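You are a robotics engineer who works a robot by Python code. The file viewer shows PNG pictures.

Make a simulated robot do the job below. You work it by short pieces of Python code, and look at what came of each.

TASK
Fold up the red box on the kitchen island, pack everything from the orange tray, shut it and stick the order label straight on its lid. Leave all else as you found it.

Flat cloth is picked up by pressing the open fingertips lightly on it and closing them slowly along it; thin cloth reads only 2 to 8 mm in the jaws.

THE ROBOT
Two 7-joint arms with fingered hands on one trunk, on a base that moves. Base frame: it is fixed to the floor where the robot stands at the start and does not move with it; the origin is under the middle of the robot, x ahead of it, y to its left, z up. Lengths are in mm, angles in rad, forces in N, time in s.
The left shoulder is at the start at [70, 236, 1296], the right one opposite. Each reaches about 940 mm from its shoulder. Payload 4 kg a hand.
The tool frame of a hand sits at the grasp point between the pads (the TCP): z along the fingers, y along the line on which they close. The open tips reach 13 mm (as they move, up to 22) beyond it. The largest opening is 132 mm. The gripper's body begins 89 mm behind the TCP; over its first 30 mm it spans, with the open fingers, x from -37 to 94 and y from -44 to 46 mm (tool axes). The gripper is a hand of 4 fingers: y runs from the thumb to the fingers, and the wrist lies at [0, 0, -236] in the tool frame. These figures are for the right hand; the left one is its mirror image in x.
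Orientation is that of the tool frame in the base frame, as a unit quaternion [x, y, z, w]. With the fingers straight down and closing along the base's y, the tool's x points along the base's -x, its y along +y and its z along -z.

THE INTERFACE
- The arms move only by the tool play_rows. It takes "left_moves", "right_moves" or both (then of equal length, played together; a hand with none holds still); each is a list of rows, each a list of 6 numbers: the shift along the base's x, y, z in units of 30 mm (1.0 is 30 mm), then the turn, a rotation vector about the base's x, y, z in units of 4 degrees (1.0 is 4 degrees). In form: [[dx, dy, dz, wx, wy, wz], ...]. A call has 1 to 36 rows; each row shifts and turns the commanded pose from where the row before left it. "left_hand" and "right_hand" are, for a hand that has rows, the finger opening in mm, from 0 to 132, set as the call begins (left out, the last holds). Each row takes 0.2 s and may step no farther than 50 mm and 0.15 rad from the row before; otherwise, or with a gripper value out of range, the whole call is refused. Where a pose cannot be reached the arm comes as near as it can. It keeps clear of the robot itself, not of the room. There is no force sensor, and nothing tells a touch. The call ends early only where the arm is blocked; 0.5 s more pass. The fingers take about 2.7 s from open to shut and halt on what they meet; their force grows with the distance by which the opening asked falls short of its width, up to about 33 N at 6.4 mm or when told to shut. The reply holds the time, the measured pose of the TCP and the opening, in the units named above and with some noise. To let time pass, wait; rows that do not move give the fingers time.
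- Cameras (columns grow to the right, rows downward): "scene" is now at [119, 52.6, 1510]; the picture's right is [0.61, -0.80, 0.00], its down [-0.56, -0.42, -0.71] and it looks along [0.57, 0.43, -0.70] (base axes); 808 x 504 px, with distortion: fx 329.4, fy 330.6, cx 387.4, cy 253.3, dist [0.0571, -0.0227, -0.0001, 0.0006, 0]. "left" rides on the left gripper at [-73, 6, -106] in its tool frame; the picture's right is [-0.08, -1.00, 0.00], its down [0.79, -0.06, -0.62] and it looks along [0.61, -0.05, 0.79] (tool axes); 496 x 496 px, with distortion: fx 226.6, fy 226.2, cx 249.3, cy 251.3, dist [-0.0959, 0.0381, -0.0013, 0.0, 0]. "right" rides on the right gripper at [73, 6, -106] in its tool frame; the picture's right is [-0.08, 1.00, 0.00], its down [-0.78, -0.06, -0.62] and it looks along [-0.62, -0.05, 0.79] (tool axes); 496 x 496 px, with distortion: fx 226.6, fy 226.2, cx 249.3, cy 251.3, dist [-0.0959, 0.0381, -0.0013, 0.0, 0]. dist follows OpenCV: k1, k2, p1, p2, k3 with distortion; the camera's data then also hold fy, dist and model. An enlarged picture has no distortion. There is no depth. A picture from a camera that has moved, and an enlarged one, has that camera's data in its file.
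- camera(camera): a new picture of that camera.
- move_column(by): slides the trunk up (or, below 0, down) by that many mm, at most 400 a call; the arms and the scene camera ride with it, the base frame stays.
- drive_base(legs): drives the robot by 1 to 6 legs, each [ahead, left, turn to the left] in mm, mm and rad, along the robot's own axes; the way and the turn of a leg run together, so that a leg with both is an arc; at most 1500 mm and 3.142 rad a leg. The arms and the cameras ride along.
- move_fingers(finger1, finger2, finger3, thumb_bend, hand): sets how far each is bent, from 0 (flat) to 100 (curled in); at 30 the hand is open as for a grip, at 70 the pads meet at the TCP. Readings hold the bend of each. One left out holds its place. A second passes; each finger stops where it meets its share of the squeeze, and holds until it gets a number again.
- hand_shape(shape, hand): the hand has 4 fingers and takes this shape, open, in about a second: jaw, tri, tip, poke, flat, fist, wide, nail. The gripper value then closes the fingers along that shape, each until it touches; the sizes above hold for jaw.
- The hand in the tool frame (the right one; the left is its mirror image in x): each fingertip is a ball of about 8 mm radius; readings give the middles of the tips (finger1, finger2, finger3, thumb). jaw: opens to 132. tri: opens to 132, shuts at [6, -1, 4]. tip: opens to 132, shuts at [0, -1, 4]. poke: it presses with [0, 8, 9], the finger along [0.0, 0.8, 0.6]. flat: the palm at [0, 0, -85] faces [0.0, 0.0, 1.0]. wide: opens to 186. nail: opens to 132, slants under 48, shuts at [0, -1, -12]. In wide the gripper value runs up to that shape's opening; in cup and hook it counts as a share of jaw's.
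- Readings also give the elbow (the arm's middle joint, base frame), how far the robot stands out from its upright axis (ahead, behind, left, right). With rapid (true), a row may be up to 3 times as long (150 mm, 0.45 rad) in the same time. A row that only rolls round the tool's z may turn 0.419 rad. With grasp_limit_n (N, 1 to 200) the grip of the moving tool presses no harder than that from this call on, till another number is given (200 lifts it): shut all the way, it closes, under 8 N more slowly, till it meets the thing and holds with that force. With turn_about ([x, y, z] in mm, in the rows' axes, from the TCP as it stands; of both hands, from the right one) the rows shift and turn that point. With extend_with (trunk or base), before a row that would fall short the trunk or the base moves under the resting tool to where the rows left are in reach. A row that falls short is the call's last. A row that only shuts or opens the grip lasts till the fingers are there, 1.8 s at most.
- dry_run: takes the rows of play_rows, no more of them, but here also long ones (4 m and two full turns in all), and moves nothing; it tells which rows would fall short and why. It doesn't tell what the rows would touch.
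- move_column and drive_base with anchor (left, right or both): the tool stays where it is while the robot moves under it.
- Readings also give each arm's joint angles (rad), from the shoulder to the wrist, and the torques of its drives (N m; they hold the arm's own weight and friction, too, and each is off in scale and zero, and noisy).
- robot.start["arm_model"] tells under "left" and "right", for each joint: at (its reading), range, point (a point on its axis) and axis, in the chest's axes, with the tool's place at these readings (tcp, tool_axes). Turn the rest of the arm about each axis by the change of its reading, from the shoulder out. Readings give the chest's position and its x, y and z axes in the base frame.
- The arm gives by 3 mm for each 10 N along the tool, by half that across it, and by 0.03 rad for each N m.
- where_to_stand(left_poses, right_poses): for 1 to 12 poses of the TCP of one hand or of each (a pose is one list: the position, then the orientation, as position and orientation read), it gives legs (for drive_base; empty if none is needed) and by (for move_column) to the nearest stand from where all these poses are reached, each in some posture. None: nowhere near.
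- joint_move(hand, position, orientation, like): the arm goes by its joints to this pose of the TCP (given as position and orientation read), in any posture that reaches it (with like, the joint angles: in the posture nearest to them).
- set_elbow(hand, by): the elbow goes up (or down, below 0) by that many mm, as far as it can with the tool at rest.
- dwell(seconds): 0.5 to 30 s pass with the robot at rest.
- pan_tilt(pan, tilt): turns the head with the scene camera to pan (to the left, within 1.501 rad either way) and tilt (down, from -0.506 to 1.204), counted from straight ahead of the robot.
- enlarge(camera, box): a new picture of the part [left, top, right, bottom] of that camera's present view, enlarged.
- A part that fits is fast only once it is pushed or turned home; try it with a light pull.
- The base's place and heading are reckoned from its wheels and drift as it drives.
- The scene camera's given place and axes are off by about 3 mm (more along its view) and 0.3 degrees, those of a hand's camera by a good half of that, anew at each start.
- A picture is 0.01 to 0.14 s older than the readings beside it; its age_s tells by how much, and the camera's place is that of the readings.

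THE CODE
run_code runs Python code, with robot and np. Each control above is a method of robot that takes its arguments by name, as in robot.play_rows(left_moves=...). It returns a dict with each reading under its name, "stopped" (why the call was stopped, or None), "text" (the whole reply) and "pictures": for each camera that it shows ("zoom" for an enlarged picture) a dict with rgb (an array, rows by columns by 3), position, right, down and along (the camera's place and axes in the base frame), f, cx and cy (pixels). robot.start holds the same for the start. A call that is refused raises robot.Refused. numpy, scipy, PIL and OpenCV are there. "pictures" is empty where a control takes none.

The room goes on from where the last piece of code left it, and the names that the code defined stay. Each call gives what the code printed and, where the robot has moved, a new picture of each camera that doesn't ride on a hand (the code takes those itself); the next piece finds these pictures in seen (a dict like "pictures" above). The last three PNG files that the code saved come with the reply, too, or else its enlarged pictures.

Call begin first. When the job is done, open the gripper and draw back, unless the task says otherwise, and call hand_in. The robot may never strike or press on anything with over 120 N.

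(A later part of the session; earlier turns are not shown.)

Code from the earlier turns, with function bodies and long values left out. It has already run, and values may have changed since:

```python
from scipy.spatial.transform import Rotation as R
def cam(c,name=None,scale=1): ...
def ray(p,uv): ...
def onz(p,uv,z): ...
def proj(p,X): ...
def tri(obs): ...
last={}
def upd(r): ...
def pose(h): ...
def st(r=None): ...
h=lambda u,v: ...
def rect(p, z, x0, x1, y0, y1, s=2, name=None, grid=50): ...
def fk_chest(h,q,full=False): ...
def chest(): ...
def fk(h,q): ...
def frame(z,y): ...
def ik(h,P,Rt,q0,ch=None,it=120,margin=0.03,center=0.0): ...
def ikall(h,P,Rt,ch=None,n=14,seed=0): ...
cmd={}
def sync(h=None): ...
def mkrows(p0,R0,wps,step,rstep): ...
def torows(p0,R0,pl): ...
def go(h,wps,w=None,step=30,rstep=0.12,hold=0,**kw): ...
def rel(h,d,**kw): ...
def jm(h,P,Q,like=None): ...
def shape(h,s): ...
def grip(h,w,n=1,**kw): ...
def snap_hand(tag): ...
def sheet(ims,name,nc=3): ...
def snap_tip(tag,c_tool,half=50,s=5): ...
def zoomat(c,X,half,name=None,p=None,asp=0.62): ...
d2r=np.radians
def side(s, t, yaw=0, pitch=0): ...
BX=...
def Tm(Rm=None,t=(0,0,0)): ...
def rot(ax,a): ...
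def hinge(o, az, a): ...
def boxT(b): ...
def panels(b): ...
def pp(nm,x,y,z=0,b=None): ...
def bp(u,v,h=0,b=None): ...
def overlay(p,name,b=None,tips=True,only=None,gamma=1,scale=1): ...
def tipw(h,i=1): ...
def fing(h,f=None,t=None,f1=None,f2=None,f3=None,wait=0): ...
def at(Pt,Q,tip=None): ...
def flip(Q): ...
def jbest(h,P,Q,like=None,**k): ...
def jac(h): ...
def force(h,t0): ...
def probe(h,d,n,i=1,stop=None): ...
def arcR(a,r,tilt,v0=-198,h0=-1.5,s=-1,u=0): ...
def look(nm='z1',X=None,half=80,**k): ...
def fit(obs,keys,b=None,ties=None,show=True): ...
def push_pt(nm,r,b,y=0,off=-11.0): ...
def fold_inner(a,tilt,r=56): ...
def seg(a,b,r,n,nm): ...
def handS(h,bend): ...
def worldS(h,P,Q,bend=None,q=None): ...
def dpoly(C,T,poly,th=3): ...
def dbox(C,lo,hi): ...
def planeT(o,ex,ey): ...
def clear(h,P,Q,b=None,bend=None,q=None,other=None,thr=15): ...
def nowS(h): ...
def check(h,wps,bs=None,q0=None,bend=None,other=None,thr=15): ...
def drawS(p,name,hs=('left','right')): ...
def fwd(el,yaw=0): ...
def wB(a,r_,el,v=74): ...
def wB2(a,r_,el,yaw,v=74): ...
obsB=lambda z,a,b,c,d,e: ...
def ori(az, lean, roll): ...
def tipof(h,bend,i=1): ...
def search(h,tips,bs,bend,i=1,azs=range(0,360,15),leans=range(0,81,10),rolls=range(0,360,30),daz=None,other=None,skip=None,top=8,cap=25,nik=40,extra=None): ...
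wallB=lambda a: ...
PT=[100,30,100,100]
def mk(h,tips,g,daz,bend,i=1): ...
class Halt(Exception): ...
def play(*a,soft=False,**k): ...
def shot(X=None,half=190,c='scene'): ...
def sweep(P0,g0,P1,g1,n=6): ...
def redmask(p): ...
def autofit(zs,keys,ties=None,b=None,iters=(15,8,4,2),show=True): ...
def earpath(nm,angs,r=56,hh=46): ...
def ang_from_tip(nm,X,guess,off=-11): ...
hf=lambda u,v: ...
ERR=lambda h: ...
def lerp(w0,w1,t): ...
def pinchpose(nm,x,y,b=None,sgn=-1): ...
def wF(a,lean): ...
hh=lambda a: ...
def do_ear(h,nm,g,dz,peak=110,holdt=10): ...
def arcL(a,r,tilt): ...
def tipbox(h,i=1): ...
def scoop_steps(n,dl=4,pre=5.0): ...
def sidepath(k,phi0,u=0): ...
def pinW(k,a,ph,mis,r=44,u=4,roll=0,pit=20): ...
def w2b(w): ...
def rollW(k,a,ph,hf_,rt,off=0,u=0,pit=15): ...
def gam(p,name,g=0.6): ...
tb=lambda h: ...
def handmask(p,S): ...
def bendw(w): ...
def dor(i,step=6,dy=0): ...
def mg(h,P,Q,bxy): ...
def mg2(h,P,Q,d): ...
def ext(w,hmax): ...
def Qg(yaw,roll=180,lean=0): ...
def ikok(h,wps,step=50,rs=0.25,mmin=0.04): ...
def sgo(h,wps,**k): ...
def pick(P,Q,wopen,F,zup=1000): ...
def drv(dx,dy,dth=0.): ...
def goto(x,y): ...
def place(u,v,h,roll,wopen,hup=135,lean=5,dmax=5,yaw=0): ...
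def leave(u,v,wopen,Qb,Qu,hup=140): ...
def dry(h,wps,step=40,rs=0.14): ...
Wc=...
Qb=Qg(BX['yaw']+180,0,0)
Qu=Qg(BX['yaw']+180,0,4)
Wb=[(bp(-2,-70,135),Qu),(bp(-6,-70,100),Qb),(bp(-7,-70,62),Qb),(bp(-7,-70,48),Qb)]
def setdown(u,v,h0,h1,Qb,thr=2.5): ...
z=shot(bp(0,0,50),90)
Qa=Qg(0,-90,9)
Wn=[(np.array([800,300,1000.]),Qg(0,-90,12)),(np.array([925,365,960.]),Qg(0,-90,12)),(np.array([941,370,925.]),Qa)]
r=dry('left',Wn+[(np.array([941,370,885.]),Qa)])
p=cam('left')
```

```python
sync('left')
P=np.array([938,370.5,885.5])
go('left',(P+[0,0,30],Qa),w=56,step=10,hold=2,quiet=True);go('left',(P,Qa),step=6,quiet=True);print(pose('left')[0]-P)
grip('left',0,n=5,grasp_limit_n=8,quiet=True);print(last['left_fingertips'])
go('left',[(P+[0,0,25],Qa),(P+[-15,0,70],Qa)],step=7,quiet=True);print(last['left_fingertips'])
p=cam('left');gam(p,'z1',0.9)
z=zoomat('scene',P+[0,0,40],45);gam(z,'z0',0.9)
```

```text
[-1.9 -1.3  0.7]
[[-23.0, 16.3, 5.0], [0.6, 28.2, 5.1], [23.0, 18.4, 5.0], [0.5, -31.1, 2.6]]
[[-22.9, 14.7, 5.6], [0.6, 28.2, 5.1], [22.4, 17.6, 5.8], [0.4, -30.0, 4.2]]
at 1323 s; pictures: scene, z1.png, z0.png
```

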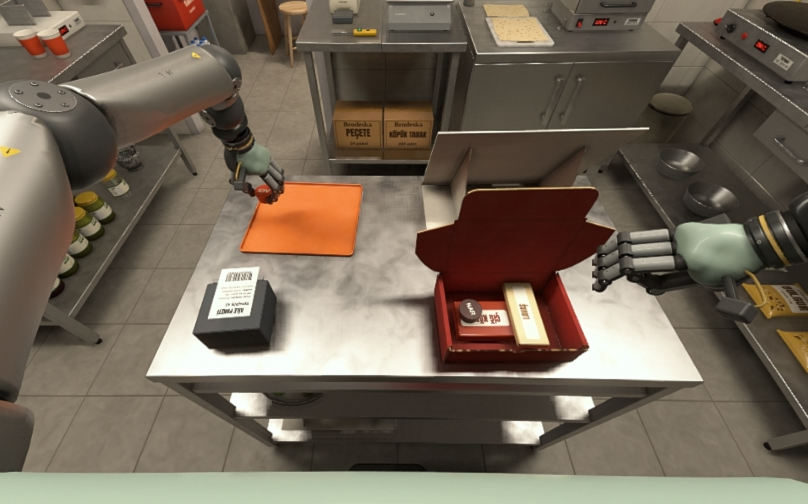

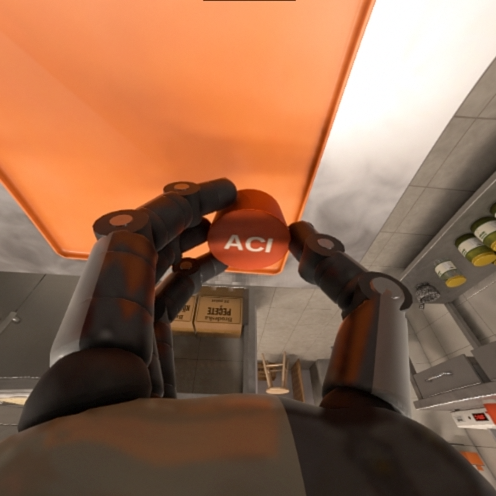

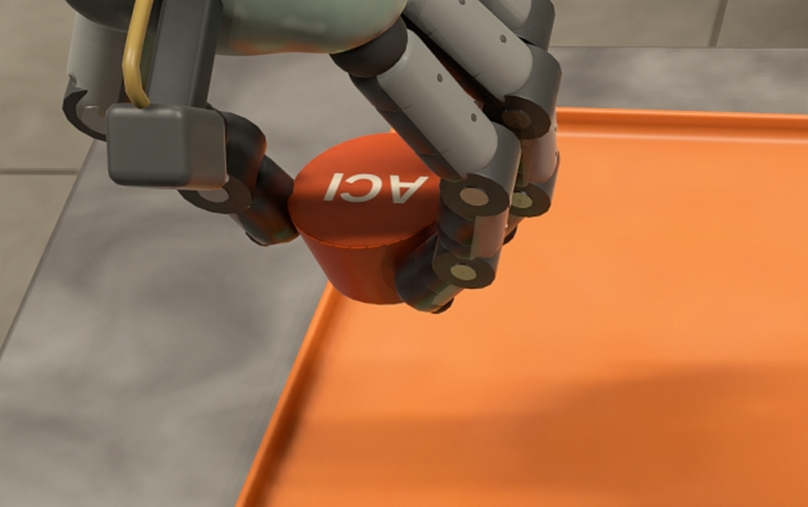

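```python
Rz=lambda a:R.from_euler('z',a,degrees=True)
Wc=[(np.array([870,340,990.]),Qa),(np.array([750,240,1000.]),Rz(-45)*Qa),(np.array([650,155,1000.]),Rz(-90)*Qa)]
r=dry('left',Wc);assert 'every row' in r['text']
go('left',Wc,step=20,rstep=0.1,quiet=True)
goto(110,-170)
z=shot(bp(0,0,90),150);autofit(z,['x','y','yaw']);BX['y']+=1.5
Qb=Rz(-90+BX['yaw']+180)*Qa
Wb=[(bp(8,-16,135),Qb),(bp(7,-16,100),Qb),(bp(7,-16,82),Qb),(bp(7,-16,45),Qb)]
_=check('left',Wb,bend=bendw(56),thr=20,other=nowS('right'))
sgo('left',Wb[0],step=20,quiet=True);sync('left')
sgo('left',Wb[1:3],step=8)
p=cam('left');gam(p,'z1',0.7)
z=shot(bp(0,0,50),90);gam(z,'z0',0.8)
```

```text
14 every row is in reach
left fingertips at the last pose, as now bent (base frame): [[634.0, 176.0, 992.0], [621.0, 153.0, 995.0], [631.0, 130.0, 998.0], [679.0, 153.0, 996.0]]
stopped None base [106.7, -176.6, -0.001] [ 576.3  -84.9 1001.5] [ 505.2 -504.7 1086.5]
{'x': 621.4, 'y': -168.0, 'yaw': -179.3} n 111 med 0.74 inl 0.9
0 [ 613. -151.  998.] ik0/0.00 [ 1.85  0.35 -1.91  1.76 -1.12  0.23 -0.13] m0.35 | 
1 [ 614. -151.  963.] ik0/0.00 [ 1.79  0.34 -1.95  1.74 -1.08  0.18 -0.15] m0.39 | 
2 [ 614. -151.  945.] ik0/0.00 [ 1.76  0.34 -1.97  1.72 -1.06  0.15 -0.16] m0.41 | 
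3 [ 614. -151.  908.] ik0/0.00 [ 1.7   0.32 -2.    1.69 -1.01  0.1  -0.19] m0.46 | lid/thp:19 F/f1m:19
t=1333.8 stopped=None
 left p=[616.9, -151.8, 944.7] y=[-1.   -0.02 -0.  ] z=[ 0.01 -0.16 -0.99] w=32.5 jaw
 right p=[505.7, -504.6, 1088.5] y=[0.28 0.77 0.58] z=[ 0.2   0.54 -0.82] w=33.0 fingers
   left err [ 2.7 -1.2 -0.6] [-0.3 -0.2  0.3] q [ 1.76  0.34 -1.96  1.73 -1.05  0.14 -0.15]
at 1334 s; pictures: scene, z1.png, z0.png
```

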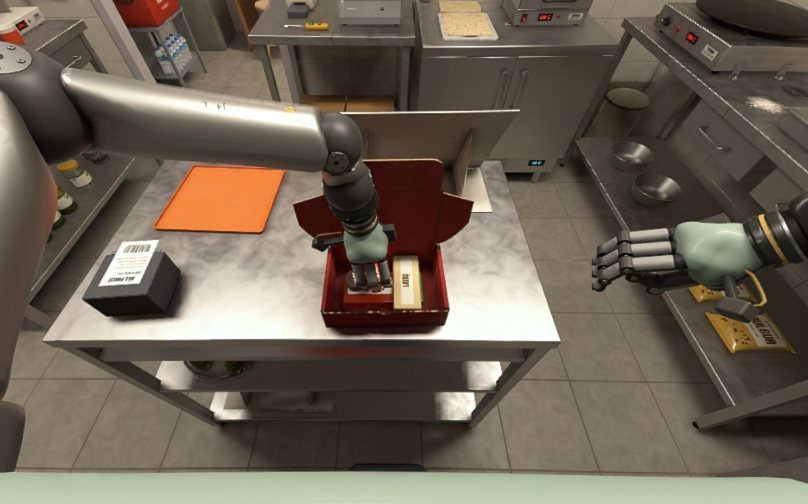

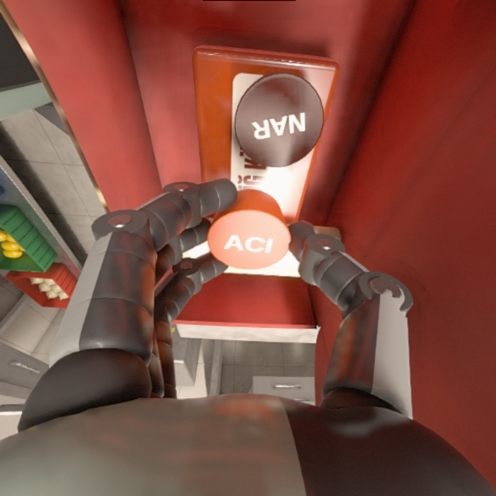

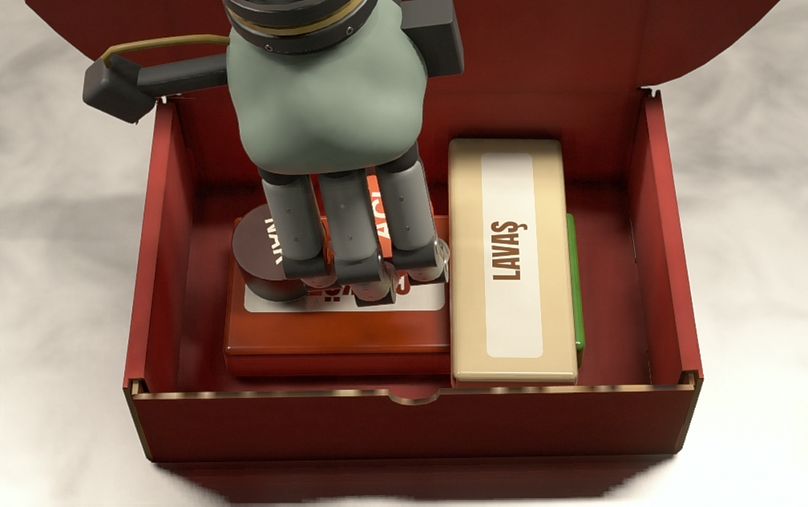

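```python
go('left',(bp(10,-17,62),Qb),step=6,quiet=True)
setdown(10,-17,54,40,Qb)
leave(10,-17,56,Qb,Qb)
sgo('left',(np.array([580,20,1020.]),Qg(0,0,10)),step=25,quiet=True)
z=shot(bp(0,0,50),90);gam(z,'z0',0.8)
z=shot(bp(0,0,120),170);autofit(z,['x','y','yaw','F','B','lid','tuck']);overlay(z,'z1',gamma=0.8)
```

```text
52.0 [ 2.1 -1.4  1.4] [-0.9  1.   1.6] [0.2, 28.2, 5.4]
50.0 [2.2 0.3 1. ] [-0.3  0.7  1.1] [0.2, 28.2, 5.4]
48.0 [ 3.9 -2.2 -0.2] [-0.   0.2  0.7] [0.2, 28.2, 5.4]
46.0 [ 3.  -3.  -0.2] [-1.1  0.1  1.7] [0.2, 28.2, 5.4]
44.0 [ 3.2 -1.6  0.7] [-0.7  0.   4.2] [-0.8, 28.0, 5.4]
w 56.4
{'x': 620.4, 'y': -168.0, 'yaw': -178.9, 'F': 84.9, 'B': 87.7, 'lid': -0.3, 'tuck': 2.2} n 238 med 0.78 inl 0.79
at 1345 s; pictures: scene, z0.png, z1.png
```

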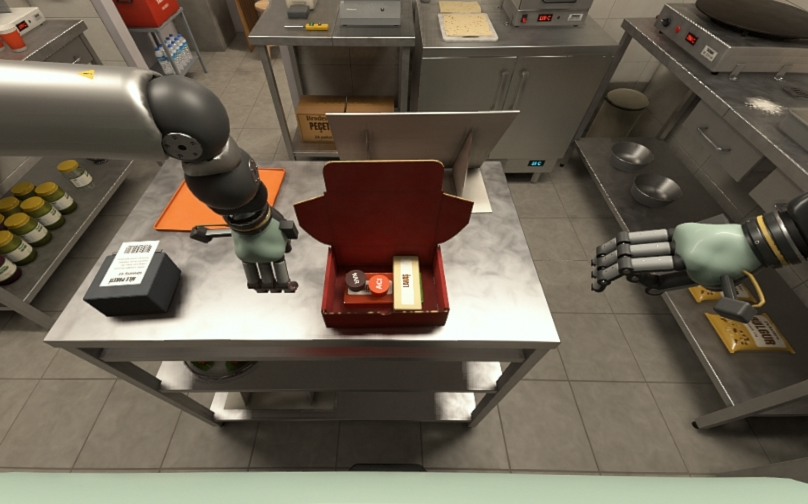

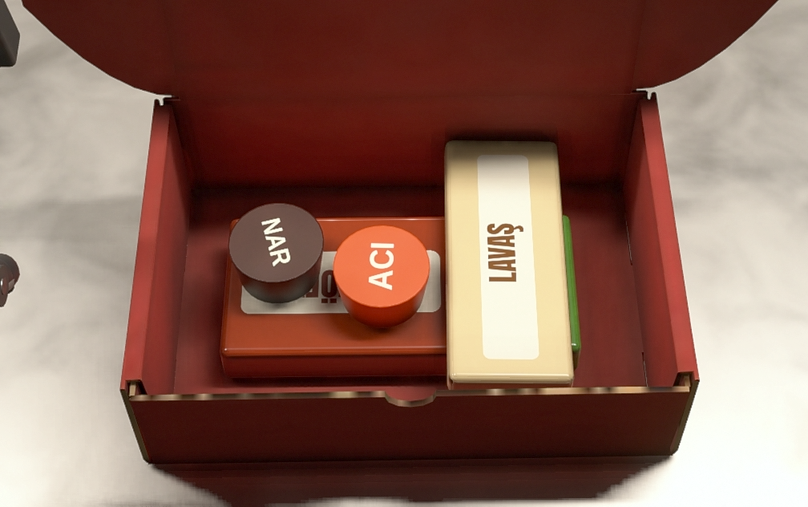

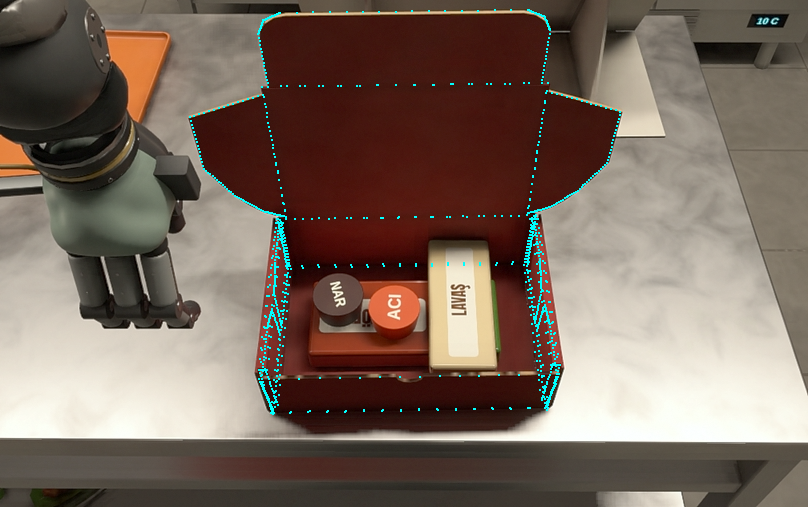

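```python
BX.update(tuck=0.5,lid=0,x=621.2)
def tuckW(h,tau,lam=50,v=55,r=36,lid=None,b0=None):
    b=dict(b0 or BX);b['tuck']=tau
    if lid is not None:b['lid']=lid
    T=panels(b)['tuck'][0];s=np.sign(T[1,1])*(1 if h=='left' else -1)
    X=(T@np.array([r,s*v,-1.5,1]))[:3];ax=np.cos(d2r(lam))*T[:3,0]+np.sin(d2r(lam))*s*T[:3,1]
    return at(X,frame(-ax,-T[:3,2]),np.array([0,-0.7,4.5])),b
for lam in (50,62):
    TW=[tuckW('left',t,lam) for t in (0,25,50,75,95)]
    o=ikall('left',*TW[2][0]);print(lam,[(round(a[0],2),a[1].round(2)) for a in o[:3]])
    _=check('left',[t[0] for t in TW],[t[1] for t in TW],q0=o[0][1],bend=[66]*4,thr=20)
print(last['left_joint angles'])
```

```text
50 [(np.float64(0.39), array([ 1.19,  1.08, -1.27,  2.12, -0.5 , -0.09,  2.04])), (np.float64(0.39), array([ 1.33,  1.1 , -1.44,  2.12, -0.42, -0.08,  2.06])), (np.float64(0.28), array([ 0.55,  0.63, -0.26,  2.07, -1.19, -0.26,  1.81]))]
0 [ 710. -108. 1128.] ik0/0.00 [ 1.49  0.72 -1.3   1.47 -1.14  0.55  2.51] m0.32 | tuck/thtip:6 lid/f3tip:15
1 [ 694. -108. 1125.] ik0/0.00 [ 1.36  0.93 -1.23  1.87 -0.87  0.21  2.39] m0.60 | tuck/thtip:6 lid/f3tip:15
2 [ 680. -108. 1116.] ik0/0.00 [ 1.17  1.08 -1.25  2.12 -0.51 -0.09  2.03] m0.39 | tuck/thtip:6 lid/f3tip:16
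3 [ 671. -109. 1101.] ik0/0.00 [ 0.93  1.13 -1.32  2.19  0.   -0.18  1.42] m0.32 | tuck/thtip:6 lid/f3tip:15
4 [ 669. -109. 1088.] ik0/0.00 [ 0.76  1.07 -1.38  2.1   0.36 -0.02  0.96] m0.41 | tuck/thtip:6 lid/f3tip:14
62 [(np.float64(0.52), array([ 1.1 ,  1.08, -1.23,  1.99, -0.4 ,  0.21,  1.93])), (np.float64(0.52), array([ 1.12,  1.09, -1.26,  1.99, -0.39,  0.21,  1.93])), (np.float64(0.39), array([ 0.53,  0.68, -0.29,  1.94, -1.08,  0.04,  1.67]))]
0 [ 710. -107. 1127.] ik0/0.00 [ 1.36  0.8  -1.25  1.49 -0.96  0.65  2.51] m0.49 | tuck/thtip:6 lid/f3tip:13
1 [ 694. -108. 1124.] ik0/0.00 [ 1.23  0.96 -1.2   1.8  -0.71  0.4   2.29] m0.71 | tuck/thtip:6 lid/f3tip:13
2 [ 680. -108. 1115.] ik0/0.00 [ 1.08  1.08 -1.21  1.99 -0.41  0.21  1.92] m0.52 | tuck/thtip:6 lid/f3tip:14
3 [ 672. -108. 1101.] ik0/0.00 [ 0.91  1.12 -1.26  2.04 -0.07  0.16  1.43] m0.47 | tuck/thtip:6 lid/f3tip:13
4 [ 670. -108. 1088.] ik0/0.00 [ 0.8   1.08 -1.31  1.98  0.17  0.26  1.04] m0.53 | tuck/thtip:6 lid/f3tip:13
[2.004, 0.749, -1.995, 2.178, -1.251, 0.019, -0.175]
at 1345 s; pictures: none, as the robot has not moved
```

```python
LAM=55
TW=[tuckW('left',t,LAM) for t in (0,25,50,75,92)]
w0=TW[0][0];pre=(w0[0]-w0[1].apply([0,0,85]),w0[1])
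A=[(np.array([600,30,1080.]),Qg(0,-45,15)),(np.array([625,30,1140.]),ori(120,35,-150)),(pre[0]+[-20,25,10],pre[1]),pre]
print(pre[0],np.degrees([(A[i+1][1]*A[i][1].inv()).magnitude() for i in range(3)]))
_=check('left',mkrows(*cmd['left'],A+[w0],45,0.35),bend=bendw(45),thr=25)
```

```text
[ 711.023  -37.991 1176.058] [ 57.027 103.614   0.   ]
0 [ 587.   23. 1040.] ik0/0.00 [ 2.03  0.78 -1.97  2.18 -1.28  0.02  0.06] m0.19 | 
1 [ 593.   27. 1060.] ik0/0.00 [ 2.05  0.79 -1.94  2.19 -1.3   0.04  0.32] m0.16 | 
2 [ 600.   30. 1080.] ik0/0.00 [ 2.08  0.8  -1.91  2.18 -1.34  0.05  0.57] m0.13 | 
3 [ 608.   30. 1100.] ik0/0.00 [ 2.07  0.94 -1.86  2.13 -1.26  0.16  0.69] m0.21 | 
4 [ 617.   30. 1120.] ik0/0.00 [ 2.05  1.07 -1.81  2.1  -1.16  0.25  0.84] m0.30 | 
5 [ 625.   30. 1140.] ik0/0.00 [ 2.01  1.2  -1.77  2.1  -1.04  0.29  1.05] m0.41 | 
6 [ 636.   23. 1148.] ik0/0.00 [ 1.99  1.12 -1.76  1.97 -1.07  0.42  1.28] m0.40 | 
7 [ 647.   16. 1155.] ik0/0.00 [ 1.96  1.06 -1.74  1.85 -1.09  0.54  1.51] m0.38 | 
8 [ 658.    9. 1163.] ik0/0.00 [ 1.92  1.01 -1.72  1.73 -1.1   0.65  1.73] m0.37 | 
9 [ 669.    1. 1171.] ik0/0.00 [ 1.87  0.97 -1.68  1.63 -1.09  0.74  1.97] m0.37 | 
10 [ 680.   -6. 1178.] ik0/0.00 [ 1.81  0.96 -1.62  1.56 -1.07  0.81  2.22] m0.39 | 
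11 [ 691.  -13. 1186.] ik0/0.00 [ 1.72  0.96 -1.54  1.52 -1.04  0.84  2.51] m0.43 | 
12 [ 711.  -38. 1176.] ik0/0.00 [ 1.7   0.88 -1.55  1.46 -1.    0.82  2.52] m0.46 | 
13 [ 711.  -73. 1152.] ik0/0.00 [ 1.63  0.84 -1.52  1.5  -0.93  0.74  2.57] m0.43 | tuck/thtip:20
14 [ 710. -108. 1127.] ik0/0.00 [ 1.57  0.79 -1.51  1.52 -0.87  0.66  2.61] m0.39 | tuck/thtip:21
at 1345 s; pictures: none, as the robot has not moved
```

```python
sgo('left',A,w=45,step=25,rstep=0.14,grasp_limit_n=200,quiet=True);sync('left')
p=cam('left');overlay(p,'z2',gamma=0.7)
go('left',w0,step=12)
p=cam('left');gam(p,'z1',0.7)
z=shot(bp(-60,0,170),150);overlay(z,'z0',gamma=0.8)
```

```text
t=1353.6 stopped=None
 left p=[711.7, -106.6, 1127.1] y=[ 1.    0.02 -0.04] z=[-0.01 -0.82 -0.58] w=43.7 jaw
 right p=[505.8, -504.5, 1088.5] y=[0.28 0.77 0.58] z=[ 0.2   0.54 -0.82] w=32.4 fingers
   left err [ 1.3  1.  -0.2] [ 0.2 -0.2 -0. ] q [ 1.59  0.8  -1.52  1.53 -0.86  0.66  2.63]
at 1354 s; pictures: scene, z2.png, z1.png, z0.png
```

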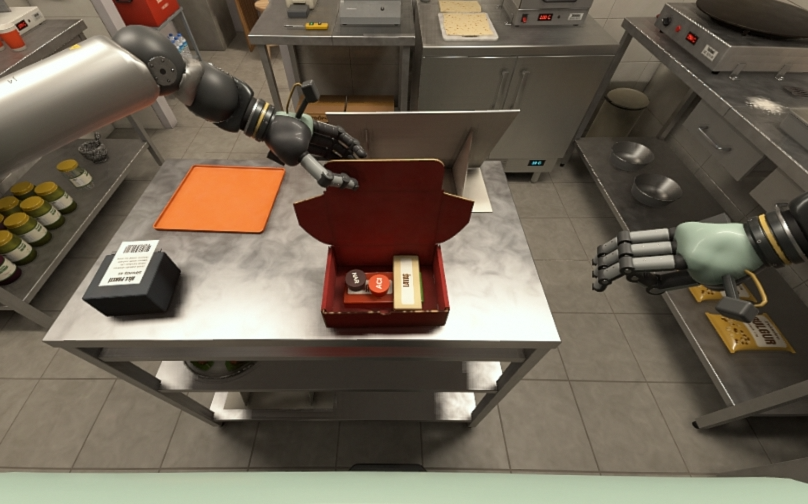

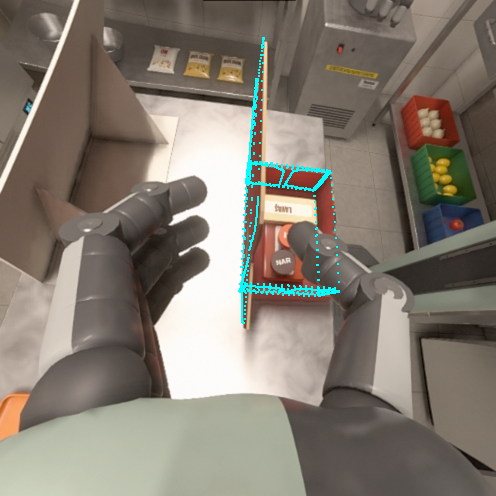

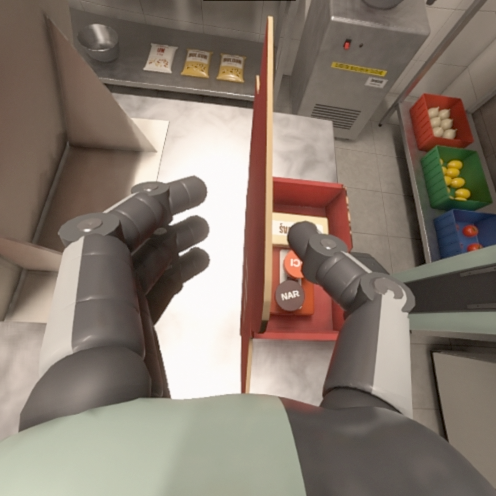

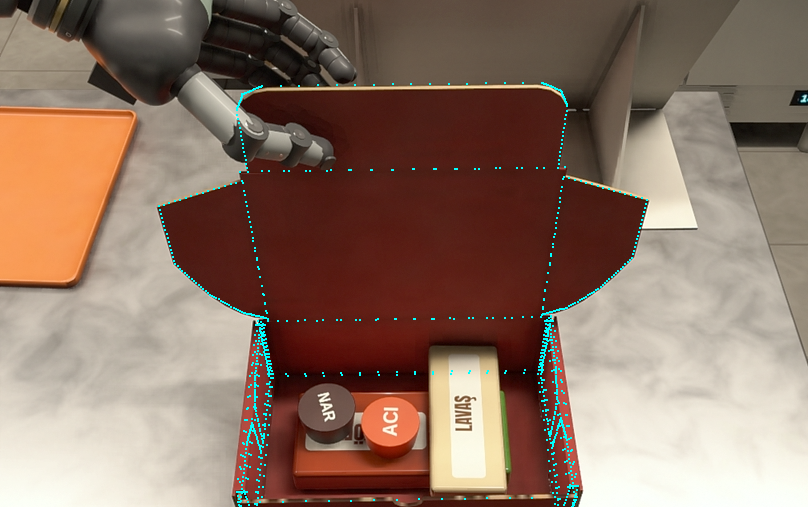

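```python
BX['lid']=1.0
TW=[tuckW('left',t,LAM) for t in (0,12,25,37,50,62,75,84,92)]
go('left',TW[0][0],step=3,quiet=True)
grip('left',0,n=6,grasp_limit_n=30,quiet=True);print(last['left_grip_width'],last['left_fingertips'])
go('left',[t[0] for t in TW[1:5]],step=6,rstep=0.07,quiet=True);BX['tuck']=50
print(last['left_grip_width'],last['left_fingertips'],pose('left')[0]-cmd['left'][0])
p=cam('left');overlay(p,'z1',gamma=0.7)
z=shot(bp(-60,0,150),160);overlay(z,'z0',gamma=0.8)
```

```text
0.1 [[-22.9, 8.5, 5.4], [0.3, 7.3, 5.4], [22.8, 7.2, 4.6], [-0.1, -6.3, 2.6]]
0.1 [[-23.5, 10.8, 6.5], [0.2, 8.4, 5.5], [23.2, 5.3, 4.3], [-0.1, -6.3, 2.6]] [-0.625  1.562  3.317]
at 1360 s; pictures: scene, z1.png, z0.png
```

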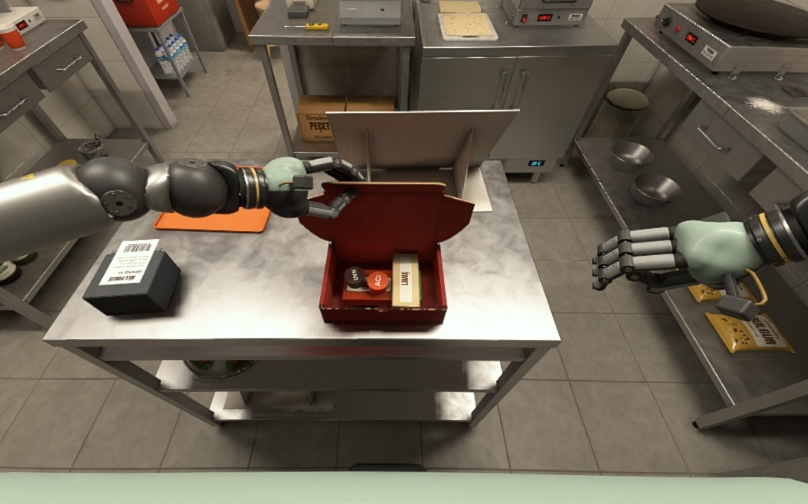

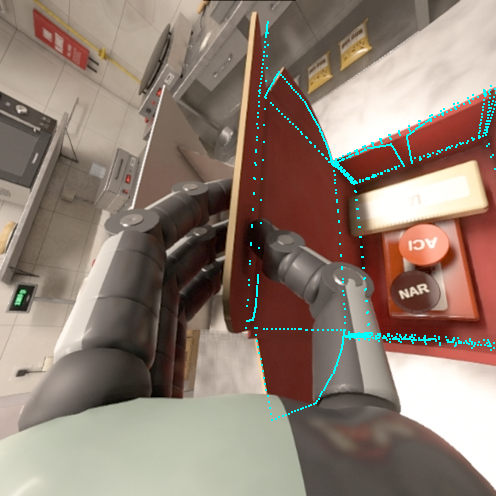

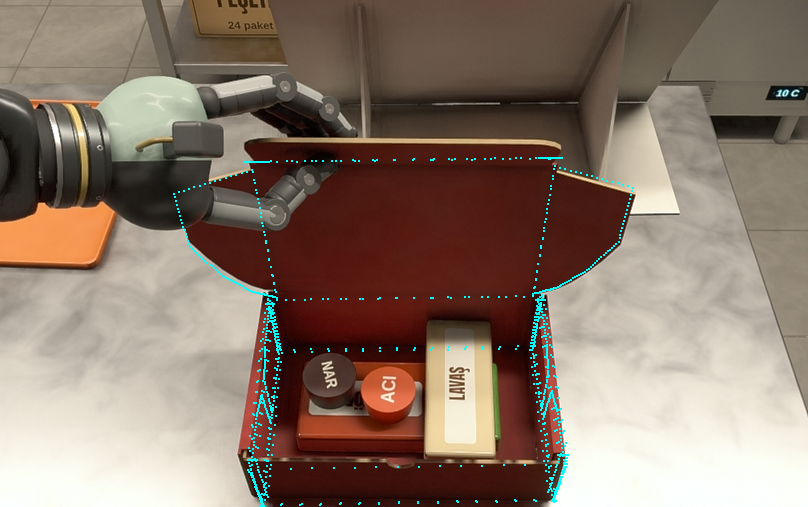

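```python
def tW(t,lag=9):
    w1,b=tuckW('left',t,LAM);w2,_=tuckW('left',t+lag,LAM);tip=np.array([0,-0.7,4.5])
    return at(w1[0]+w1[1].apply(tip),w2[1],tip)
go('left',[tW(t) for t in (46,55,65,75,86)],step=5,rstep=0.07,quiet=True);BX['tuck']=86
print(last['left_grip_width'],last['left_fingertips'],pose('left')[0]-cmd['left'][0])
p=cam('left');overlay(p,'z1',gamma=0.7)
z=shot(bp(-30,0,140),170);autofit(z,['x','y','yaw','lid','tuck']);overlay(z,'z0',gamma=0.8)
```

```text
0.1 [[-22.6, 11.3, 5.4], [0.2, 8.4, 5.5], [23.2, 5.3, 4.3], [-0.1, -6.3, 2.6]] [ 0.31   2.346 -0.347]
{'x': 629.6, 'y': -163.3, 'yaw': -182.7, 'lid': 4.0, 'tuck': -712.4} n 221 med 1.31 inl 0.58
at 1364 s; pictures: scene, z1.png, z0.png
```

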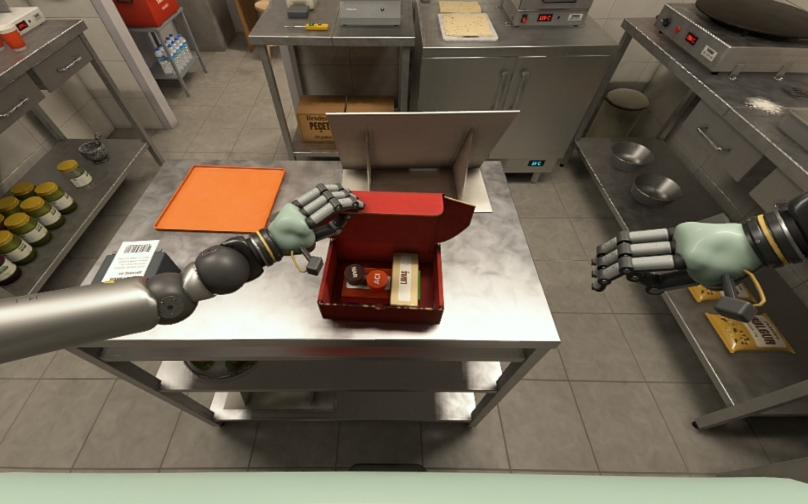

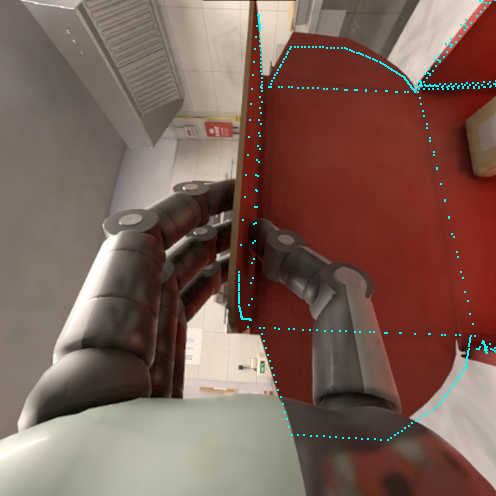

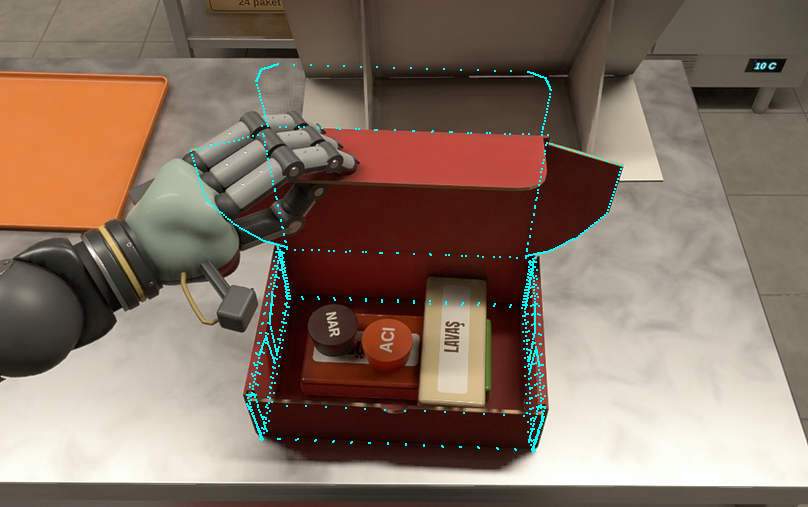

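```python
BXt=dict(BX);BXt.update(x=621.2,y=-168.0,yaw=-178.9,lid=1.0)
for t in (70,76,82,88,94):
    b=dict(BX);b['tuck']=t;T=panels(b)['tuck'][0];s=-np.sign(T[1,1])
    print(t,proj(z,(T@np.array([68,s*70,-3,1]))[:3])[0].round(1),proj(z,(T@np.array([0,s*70,-3,1]))[:3])[0].round(1))
BX['tuck']=84
overlay(z,'z0',gamma=0.8)
```

```text
70 [498.5 168.4] [494.5 130.2]
76 [497.7 177.4] [494.5 130.3]
82 [496.9 185.8] [494.5 130.4]
88 [496.1 193.3] [494.5 130.5]
94 [495.3 200. ] [494.5 130.7]
at 1364 s; pictures: z0.png
```

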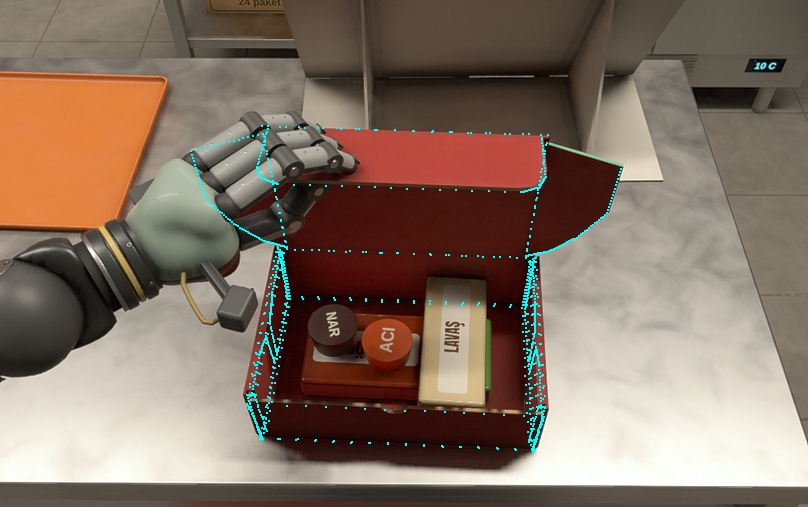

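```python
BX['tuck']=82
da=[-20,0,15,30,45,60,75,88,98]
tips,bs=earpath('dL',da,50,95)
print([ (np.linalg.inv(boxT(BX))@np.r_[t,1])[:3].round() for t in tips])
o=search('right',tips,bs,PT,azs=range(240,310,10),leans=range(50,91,10),rolls=(300,330,0,30,60,90,270),daz=[0,0,0,-3,-6,-10,-14,-18,-20],other=nowS('left'))
print(last['right_joint angles'])
```

```text
[array([-105.,  155.,  167.]), array([-89., 161., 167.]), array([-75., 162., 166.]), array([-62., 160., 166.]), array([-51., 154., 166.]), array([-41., 145., 165.]), array([-33., 134., 165.]), array([-30., 123., 165.]), array([-28., 114., 165.])]
((280, 70, 90), np.float64(11.6), np.float64(0.41), array([ 1.47,  0.74, -1.87,  1.12, -0.34,  1.16, -0.63]))
((280, 80, 60), np.float64(11.1), np.float64(0.43), array([ 1.42,  0.8 , -1.87,  1.18,  0.05,  1.22, -0.85]))
((280, 60, 90), np.float64(10.9), np.float64(0.47), array([ 1.56,  0.73, -1.86,  1.16, -0.63,  1.02, -0.78]))
((280, 70, 60), np.float64(10.4), np.float64(0.57), array([ 1.54,  0.8 , -1.88,  1.25, -0.32,  1.1 , -1.08]))
((280, 50, 90), np.float64(10.2), np.float64(0.43), array([ 1.63,  0.69, -1.84,  1.19, -0.84,  0.88, -0.85]))
((290, 80, 30), np.float64(11.4), np.float64(0.28), array([ 1.51,  0.76, -1.98,  1.17,  0.18,  1.36, -1.27]))
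((280, 90, 30), np.float64(9.6), np.float64(0.4), array([ 1.34,  0.84, -1.92,  1.22,  0.61,  1.23, -0.97]))
((270, 90, 90), np.float64(9.6), np.float64(0.43), array([ 1.16,  0.81, -1.77,  1.11,  0.47,  1.15, -0.1 ]))
[1.674, 1.688, -1.471, 2.211, -1.223, 0.482, 1.014]
at 1364 s; pictures: none, as the robot has not moved
```

```python
gR=(283,60,85);dzR=[0,0,0,0,-2,-4,-6,-8,-10]
WR=mk('right',tips,gR,dzR,PT)
SL=nowS('left')
qs=check('right',WR,bs,q0=o[2][3],bend=PT,other=SL,thr=20)
def lidpath(nm,ths,x=42,y=100,a=92,tuck=64):
    tips=[];bs=[]
    for th in ths:
        b=dict(BX);b.update(lid=th,dL=a,dR=a,tuck=tuck);sg=np.sign(panels(b)[nm][1][2][1]);tips.append(pp(nm,x,sg*y,-11,b));bs.append(b)
    return tips,bs
t2,b2=lidpath('dL',[5,20,35,50,62])
print([ (np.linalg.inv(boxT(BX))@np.r_[t,1])[:3].round() for t in t2])
_=check('right',mk('right',t2,gR,[-10]*5,PT),b2,q0=qs[-1],bend=PT,thr=20)
print('approach')
A=[(np.array([560,-520,1090.]),ori(265,50,130)),(WR[0][0]+[-20,-110,30],WR[0][1]),(WR[0][0]+[0,-50,15],WR[0][1]),WR[0]]
_=check('right',mkrows(*cmd['right'],A,50,0.4),bend=PT,other=SL,thr=25)
```

```text
0 [ 799. -308. 1039.] ik0/0.00 [ 1.55  0.32 -2.15  0.5  -0.5   1.52 -0.9 ] m0.42 | dL/f2tip:16
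1 [ 782. -313. 1038.] ik0/0.00 [ 1.59  0.41 -2.1   0.67 -0.6   1.43 -0.97] m0.46 | dL/f2tip:0 dL/f2m:12
2 [ 769. -313. 1038.] ik0/0.00 [ 1.6   0.48 -2.06  0.79 -0.65  1.36 -1.01] m0.50 | dL/f2tip:-0
3 [ 756. -310. 1037.] ik0/0.00 [ 1.61  0.53 -2.02  0.89 -0.68  1.29 -1.02] m0.55 | dL/f2tip:-0
4 [ 745. -306. 1037.] ik0/0.00 [ 1.59  0.61 -1.93  1.02 -0.72  1.17 -1.  ] m0.64 | dL/f2tip:0
5 [ 736. -299. 1037.] ik0/0.00 [ 1.57  0.67 -1.85  1.12 -0.73  1.07 -0.97] m0.72 | dL/f2tip:0
6 [ 730. -290. 1037.] ik0/0.00 [ 1.54  0.71 -1.78  1.21 -0.72  0.98 -0.92] m0.74 | dL/f2tip:0
7 [ 727. -282. 1037.] ik0/0.00 [ 1.51  0.74 -1.73  1.28 -0.71  0.9  -0.87] m0.76 | dL/f2tip:0 lid/f3m:18
8 [ 726. -276. 1036.] ik0/0.00 [ 1.48  0.76 -1.69  1.32 -0.69  0.84 -0.83] m0.77 | dL/f2tip:-0 dL/f3m:11 lid/f3m:12
[array([-35., 120., 170.]), array([-11., 120., 154.]), array([  8., 120., 133.]), array([ 21., 120., 108.]), array([ 26., 120.,  86.])]
0 [ 732. -282. 1041.] ik0/0.00 [ 1.5   0.75 -1.7   1.29 -0.7   0.87 -0.84] m0.76 | dL/f2tip:-0
1 [ 709. -280. 1025.] ik0/0.00 [ 1.46  0.81 -1.68  1.4  -0.68  0.81 -0.84] m0.79 | dL/f2tip:0
2 [ 690. -280. 1004.] ik0/0.00 [ 1.41  0.85 -1.68  1.46 -0.65  0.76 -0.84] m0.82 | dL/f2tip:0
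3 [ 677. -279.  979.] ik0/0.00 [ 1.36  0.86 -1.69  1.48 -0.61  0.74 -0.86] m0.85 | dL/f2tip:-0
4 [ 672. -279.  957.] ik0/0.00 [ 1.33  0.85 -1.7   1.47 -0.58  0.73 -0.88] m0.86 | dL/f2tip:0 L1/f2tip:3 L/f2tip:4 L2/f2tip:5 eFL/f2tip:10
approach
0 [ 523. -510. 1088.] ik0/0.00 [ 1.64  1.66 -1.51  2.09 -1.15  0.57  0.59] m0.32 | 
1 [ 542. -515. 1089.] ik0/0.00 [ 1.61  1.6  -1.53  1.94 -1.14  0.69  0.15] m0.32 | 
2 [ 560. -520. 1090.] ik0/0.00 [ 1.6   1.48 -1.55  1.76 -1.22  0.81 -0.33] m0.25 | 
3 [ 604. -500. 1086.] ik0/0.00 [ 1.59  1.32 -1.58  1.6  -1.2   0.87 -0.54] m0.27 | 
4 [ 648. -479. 1081.] ik0/0.00 [ 1.6   1.14 -1.64  1.38 -1.22  0.95 -0.81] m0.24 | 
5 [ 692. -459. 1077.] ik0/0.00 [ 1.66  0.91 -1.8   1.09 -1.27  1.12 -1.13] m0.20 | 
6 [ 735. -438. 1073.] ik0/0.00 [ 1.71  0.6  -2.19  0.73 -1.16  1.5  -1.38] m0.30 | 
7 [ 779. -418. 1069.] ik0/0.00 [ 1.58  0.38 -2.36  0.34 -0.69  1.81 -1.17] m0.20 | 
8 [ 789. -388. 1061.] ik0/0.00 [ 1.55  0.32 -2.31  0.29 -0.66  1.78 -1.11] m0.22 | 
9 [ 799. -358. 1054.] ik0/0.00 [ 1.51  0.26 -2.27  0.23 -0.58  1.76 -1.01] m0.19 | 
10 [ 799. -333. 1046.] ik0/0.00 [ 1.51  0.23 -2.25  0.24 -0.66  1.72 -1.07] m0.21 | dL/f2tip:19
11 [ 799. -308. 1039.] ik0/0.00 [ 1.5   0.19 -2.22  0.24 -0.71  1.68 -1.1 ] m0.21 | dL/f2tip:16
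at 1364 s; pictures: none, as the robot has not moved
```

```python
grip('right',132,n=9,grasp_limit_n=200,quiet=True);fing('right',f1=100,f2=30,f3=100,t=100,wait=1.5);print(last['right_bend'])
da=[-13,0,15,30,45,60,75,88,98,106]
tips,bs=earpath('dL',da,49,100);dzR=[-6,-4,-2,0,-2,-4,-6,-8,-10,-10]
WR=mk('right',tips,gR,dzR,PT)
A=[(np.array([560,-520,1090.]),ori(265,50,130)),(np.array([720,-420,1070.]),ori(268,58,90)),(WR[0][0]+[0,-40,12],WR[0][1]),WR[0]]
r=dry('right',A+WR[1:]);assert 'every row' in r['text']
go('right',A[:3],step=25,rstep=0.13,quiet=True);sync('right')
go('right',A[3],step=10)
print(tb('right')[1])
z=shot(bp(-60,80,150),110);overlay(z,'z0',gamma=0.8)
p=cam('right');overlay(p,'z1',gamma=0.7)
```

```text
right bend [91.0, 30.0, 92.0, 100.0] [[22.8, -21.9, -25.9], [-0.6, 74.0, 5.9], [-24.2, -21.9, -27.0], [-0.5, 27.4, -37.9]]
[91.0, 30.0, 92.0, 100.0]
28 every row is in reach
right fingertips at the last pose, as now bent (base frame): [[753.0, -298.0, 1038.0], [654.0, -268.0, 1034.0], [748.0, -276.0, 1078.0], [703.0, -302.0, 1059.0]]
t=1375.9 stopped=None
 left p=[668.0, -104.6, 1092.0] y=[-0.06  0.01  1.  ] z=[ 0.59 -0.81  0.04] w=0.1 jaw
 right p=[795.4, -316.9, 1044.8] y=[-0.98 -0.17 -0.08] z=[-0.11  0.86 -0.5 ] w=38.6 fingers
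   right err [0.9 0.2 1.2] [-0.1 -0.1  0.1] q [ 1.58  0.46 -1.95  0.7  -0.82  1.3  -1.1 ]
[-99.9 156.  173.3]
at 1376 s; pictures: scene, z0.png, z1.png
```

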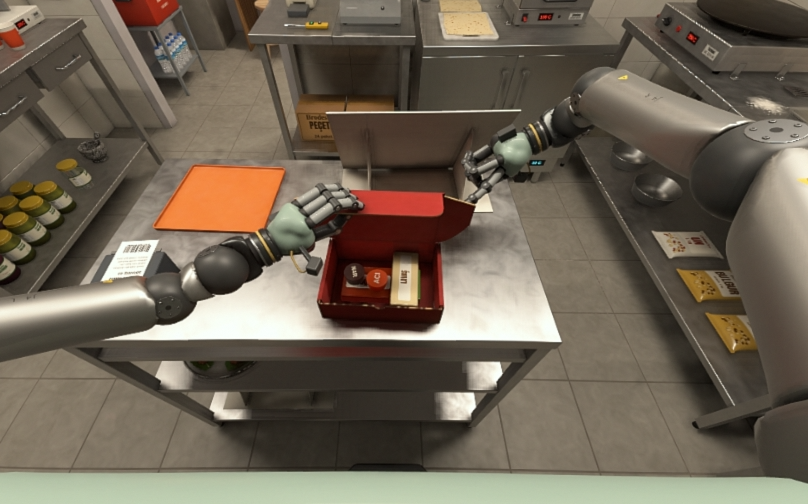

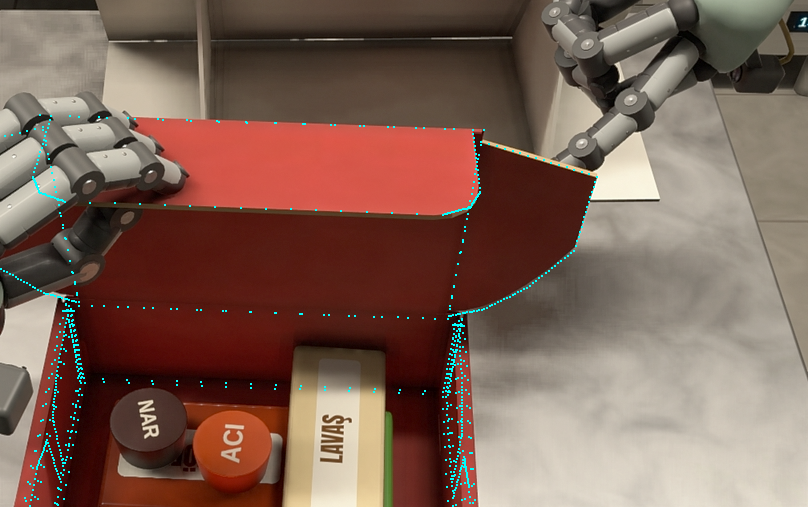

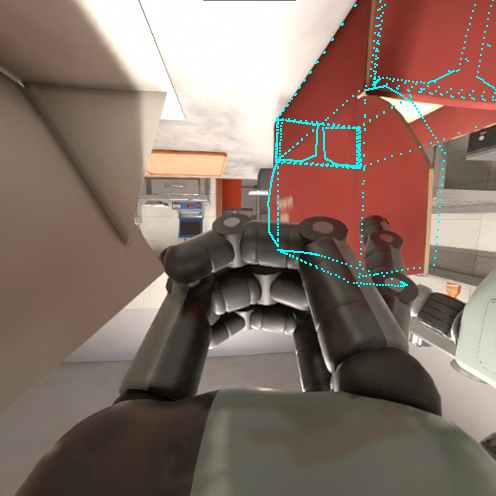

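```python
go('right',WR[1:6],step=6,quiet=True);BX['dL']=60;print(tb('right')[1],pose('right')[0]-cmd['right'][0])
z=shot(bp(-40,60,130),120);overlay(z,'z0',gamma=0.8)
go('right',WR[6:8],step=5,quiet=True);BX['dL']=88;print(tb('right')[1],pose('right')[0]-cmd['right'][0])
z=shot(bp(-40,60,130),120);overlay(z,'z1',gamma=0.8)
p=cam('left');overlay(p,'z2',gamma=0.7)
```

```text
[-39.  144.7 170.9] [0.037 0.525 1.118]
[-41.7 119.2 168.8] [ 2.292 -2.881  0.138]
at 1381 s; pictures: scene, z0.png, z1.png, z2.png
```

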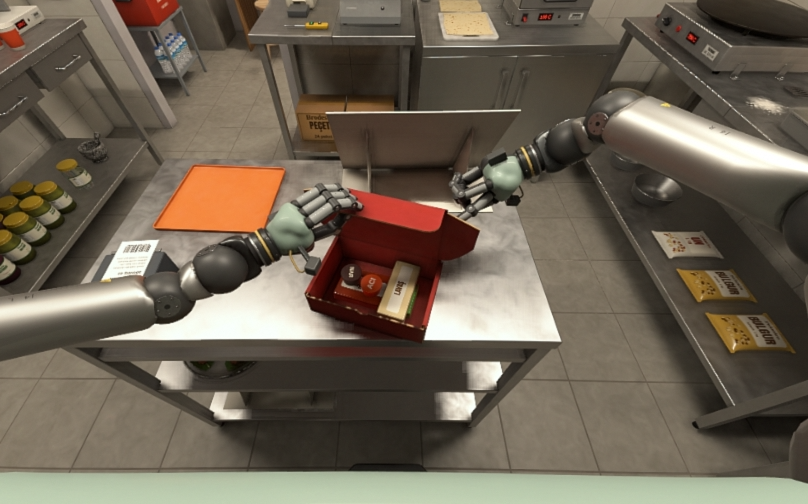

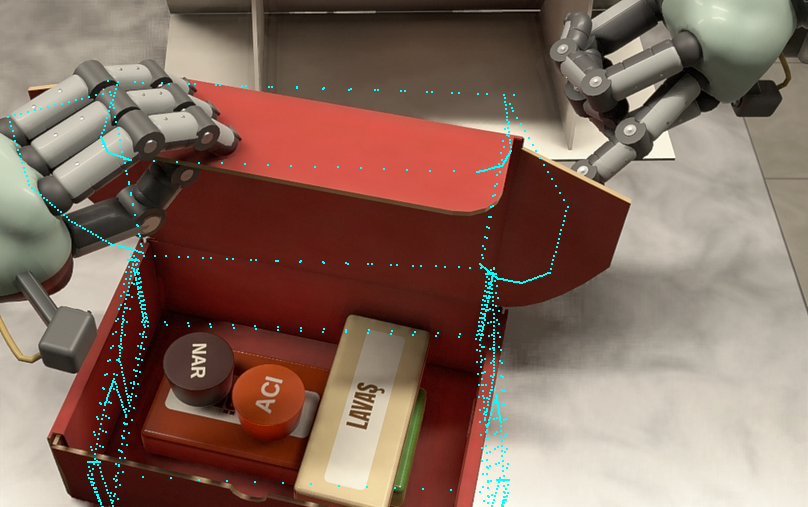

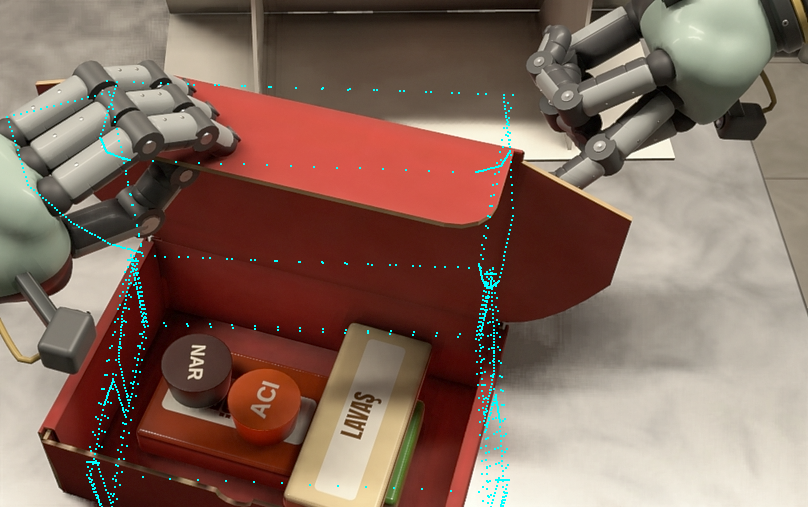

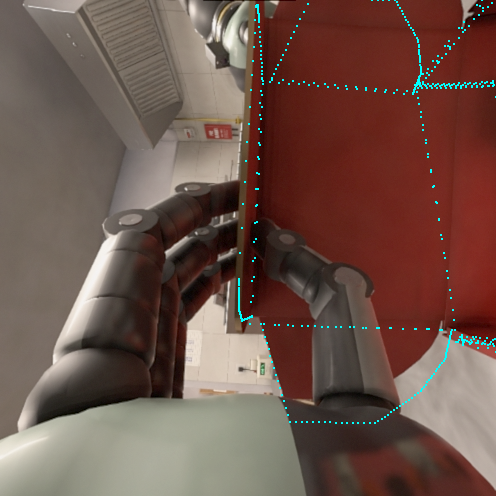

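```python
go('right',[(cmd['right'][0]+[15,-8,0],cmd['right'][1]),(cmd['right'][0]+[35,-70,15],cmd['right'][1]),(cmd['right'][0]+[10,-150,30],ori(268,58,90))],step=10,quiet=True)
BX.update(dL=0,yaw=-197,x=620,y=-140)
z=shot(bp(-10,0,110),180);BX['tuck']=82
autofit(z,['x','y','yaw'],iters=(30,20,12,8,4));autofit(z,['x','y','yaw','lid','dL']);overlay(z,'z0',gamma=0.8)
print(bp(82,124,0),bp(82,-124,0))
```

```text
{'x': 618.1, 'y': -151.6, 'yaw': -195.7} n 237 med 0.82 inl 0.82
{'x': 616.7, 'y': -151.5, 'yaw': -195.6, 'lid': 3.5, 'dL': 0.9} n 227 med 0.63 inl 0.82
[ 504.434 -248.986  863.3  ] [571.003 -10.088 863.3  ]
at 1385 s; pictures: scene, z0.png
```

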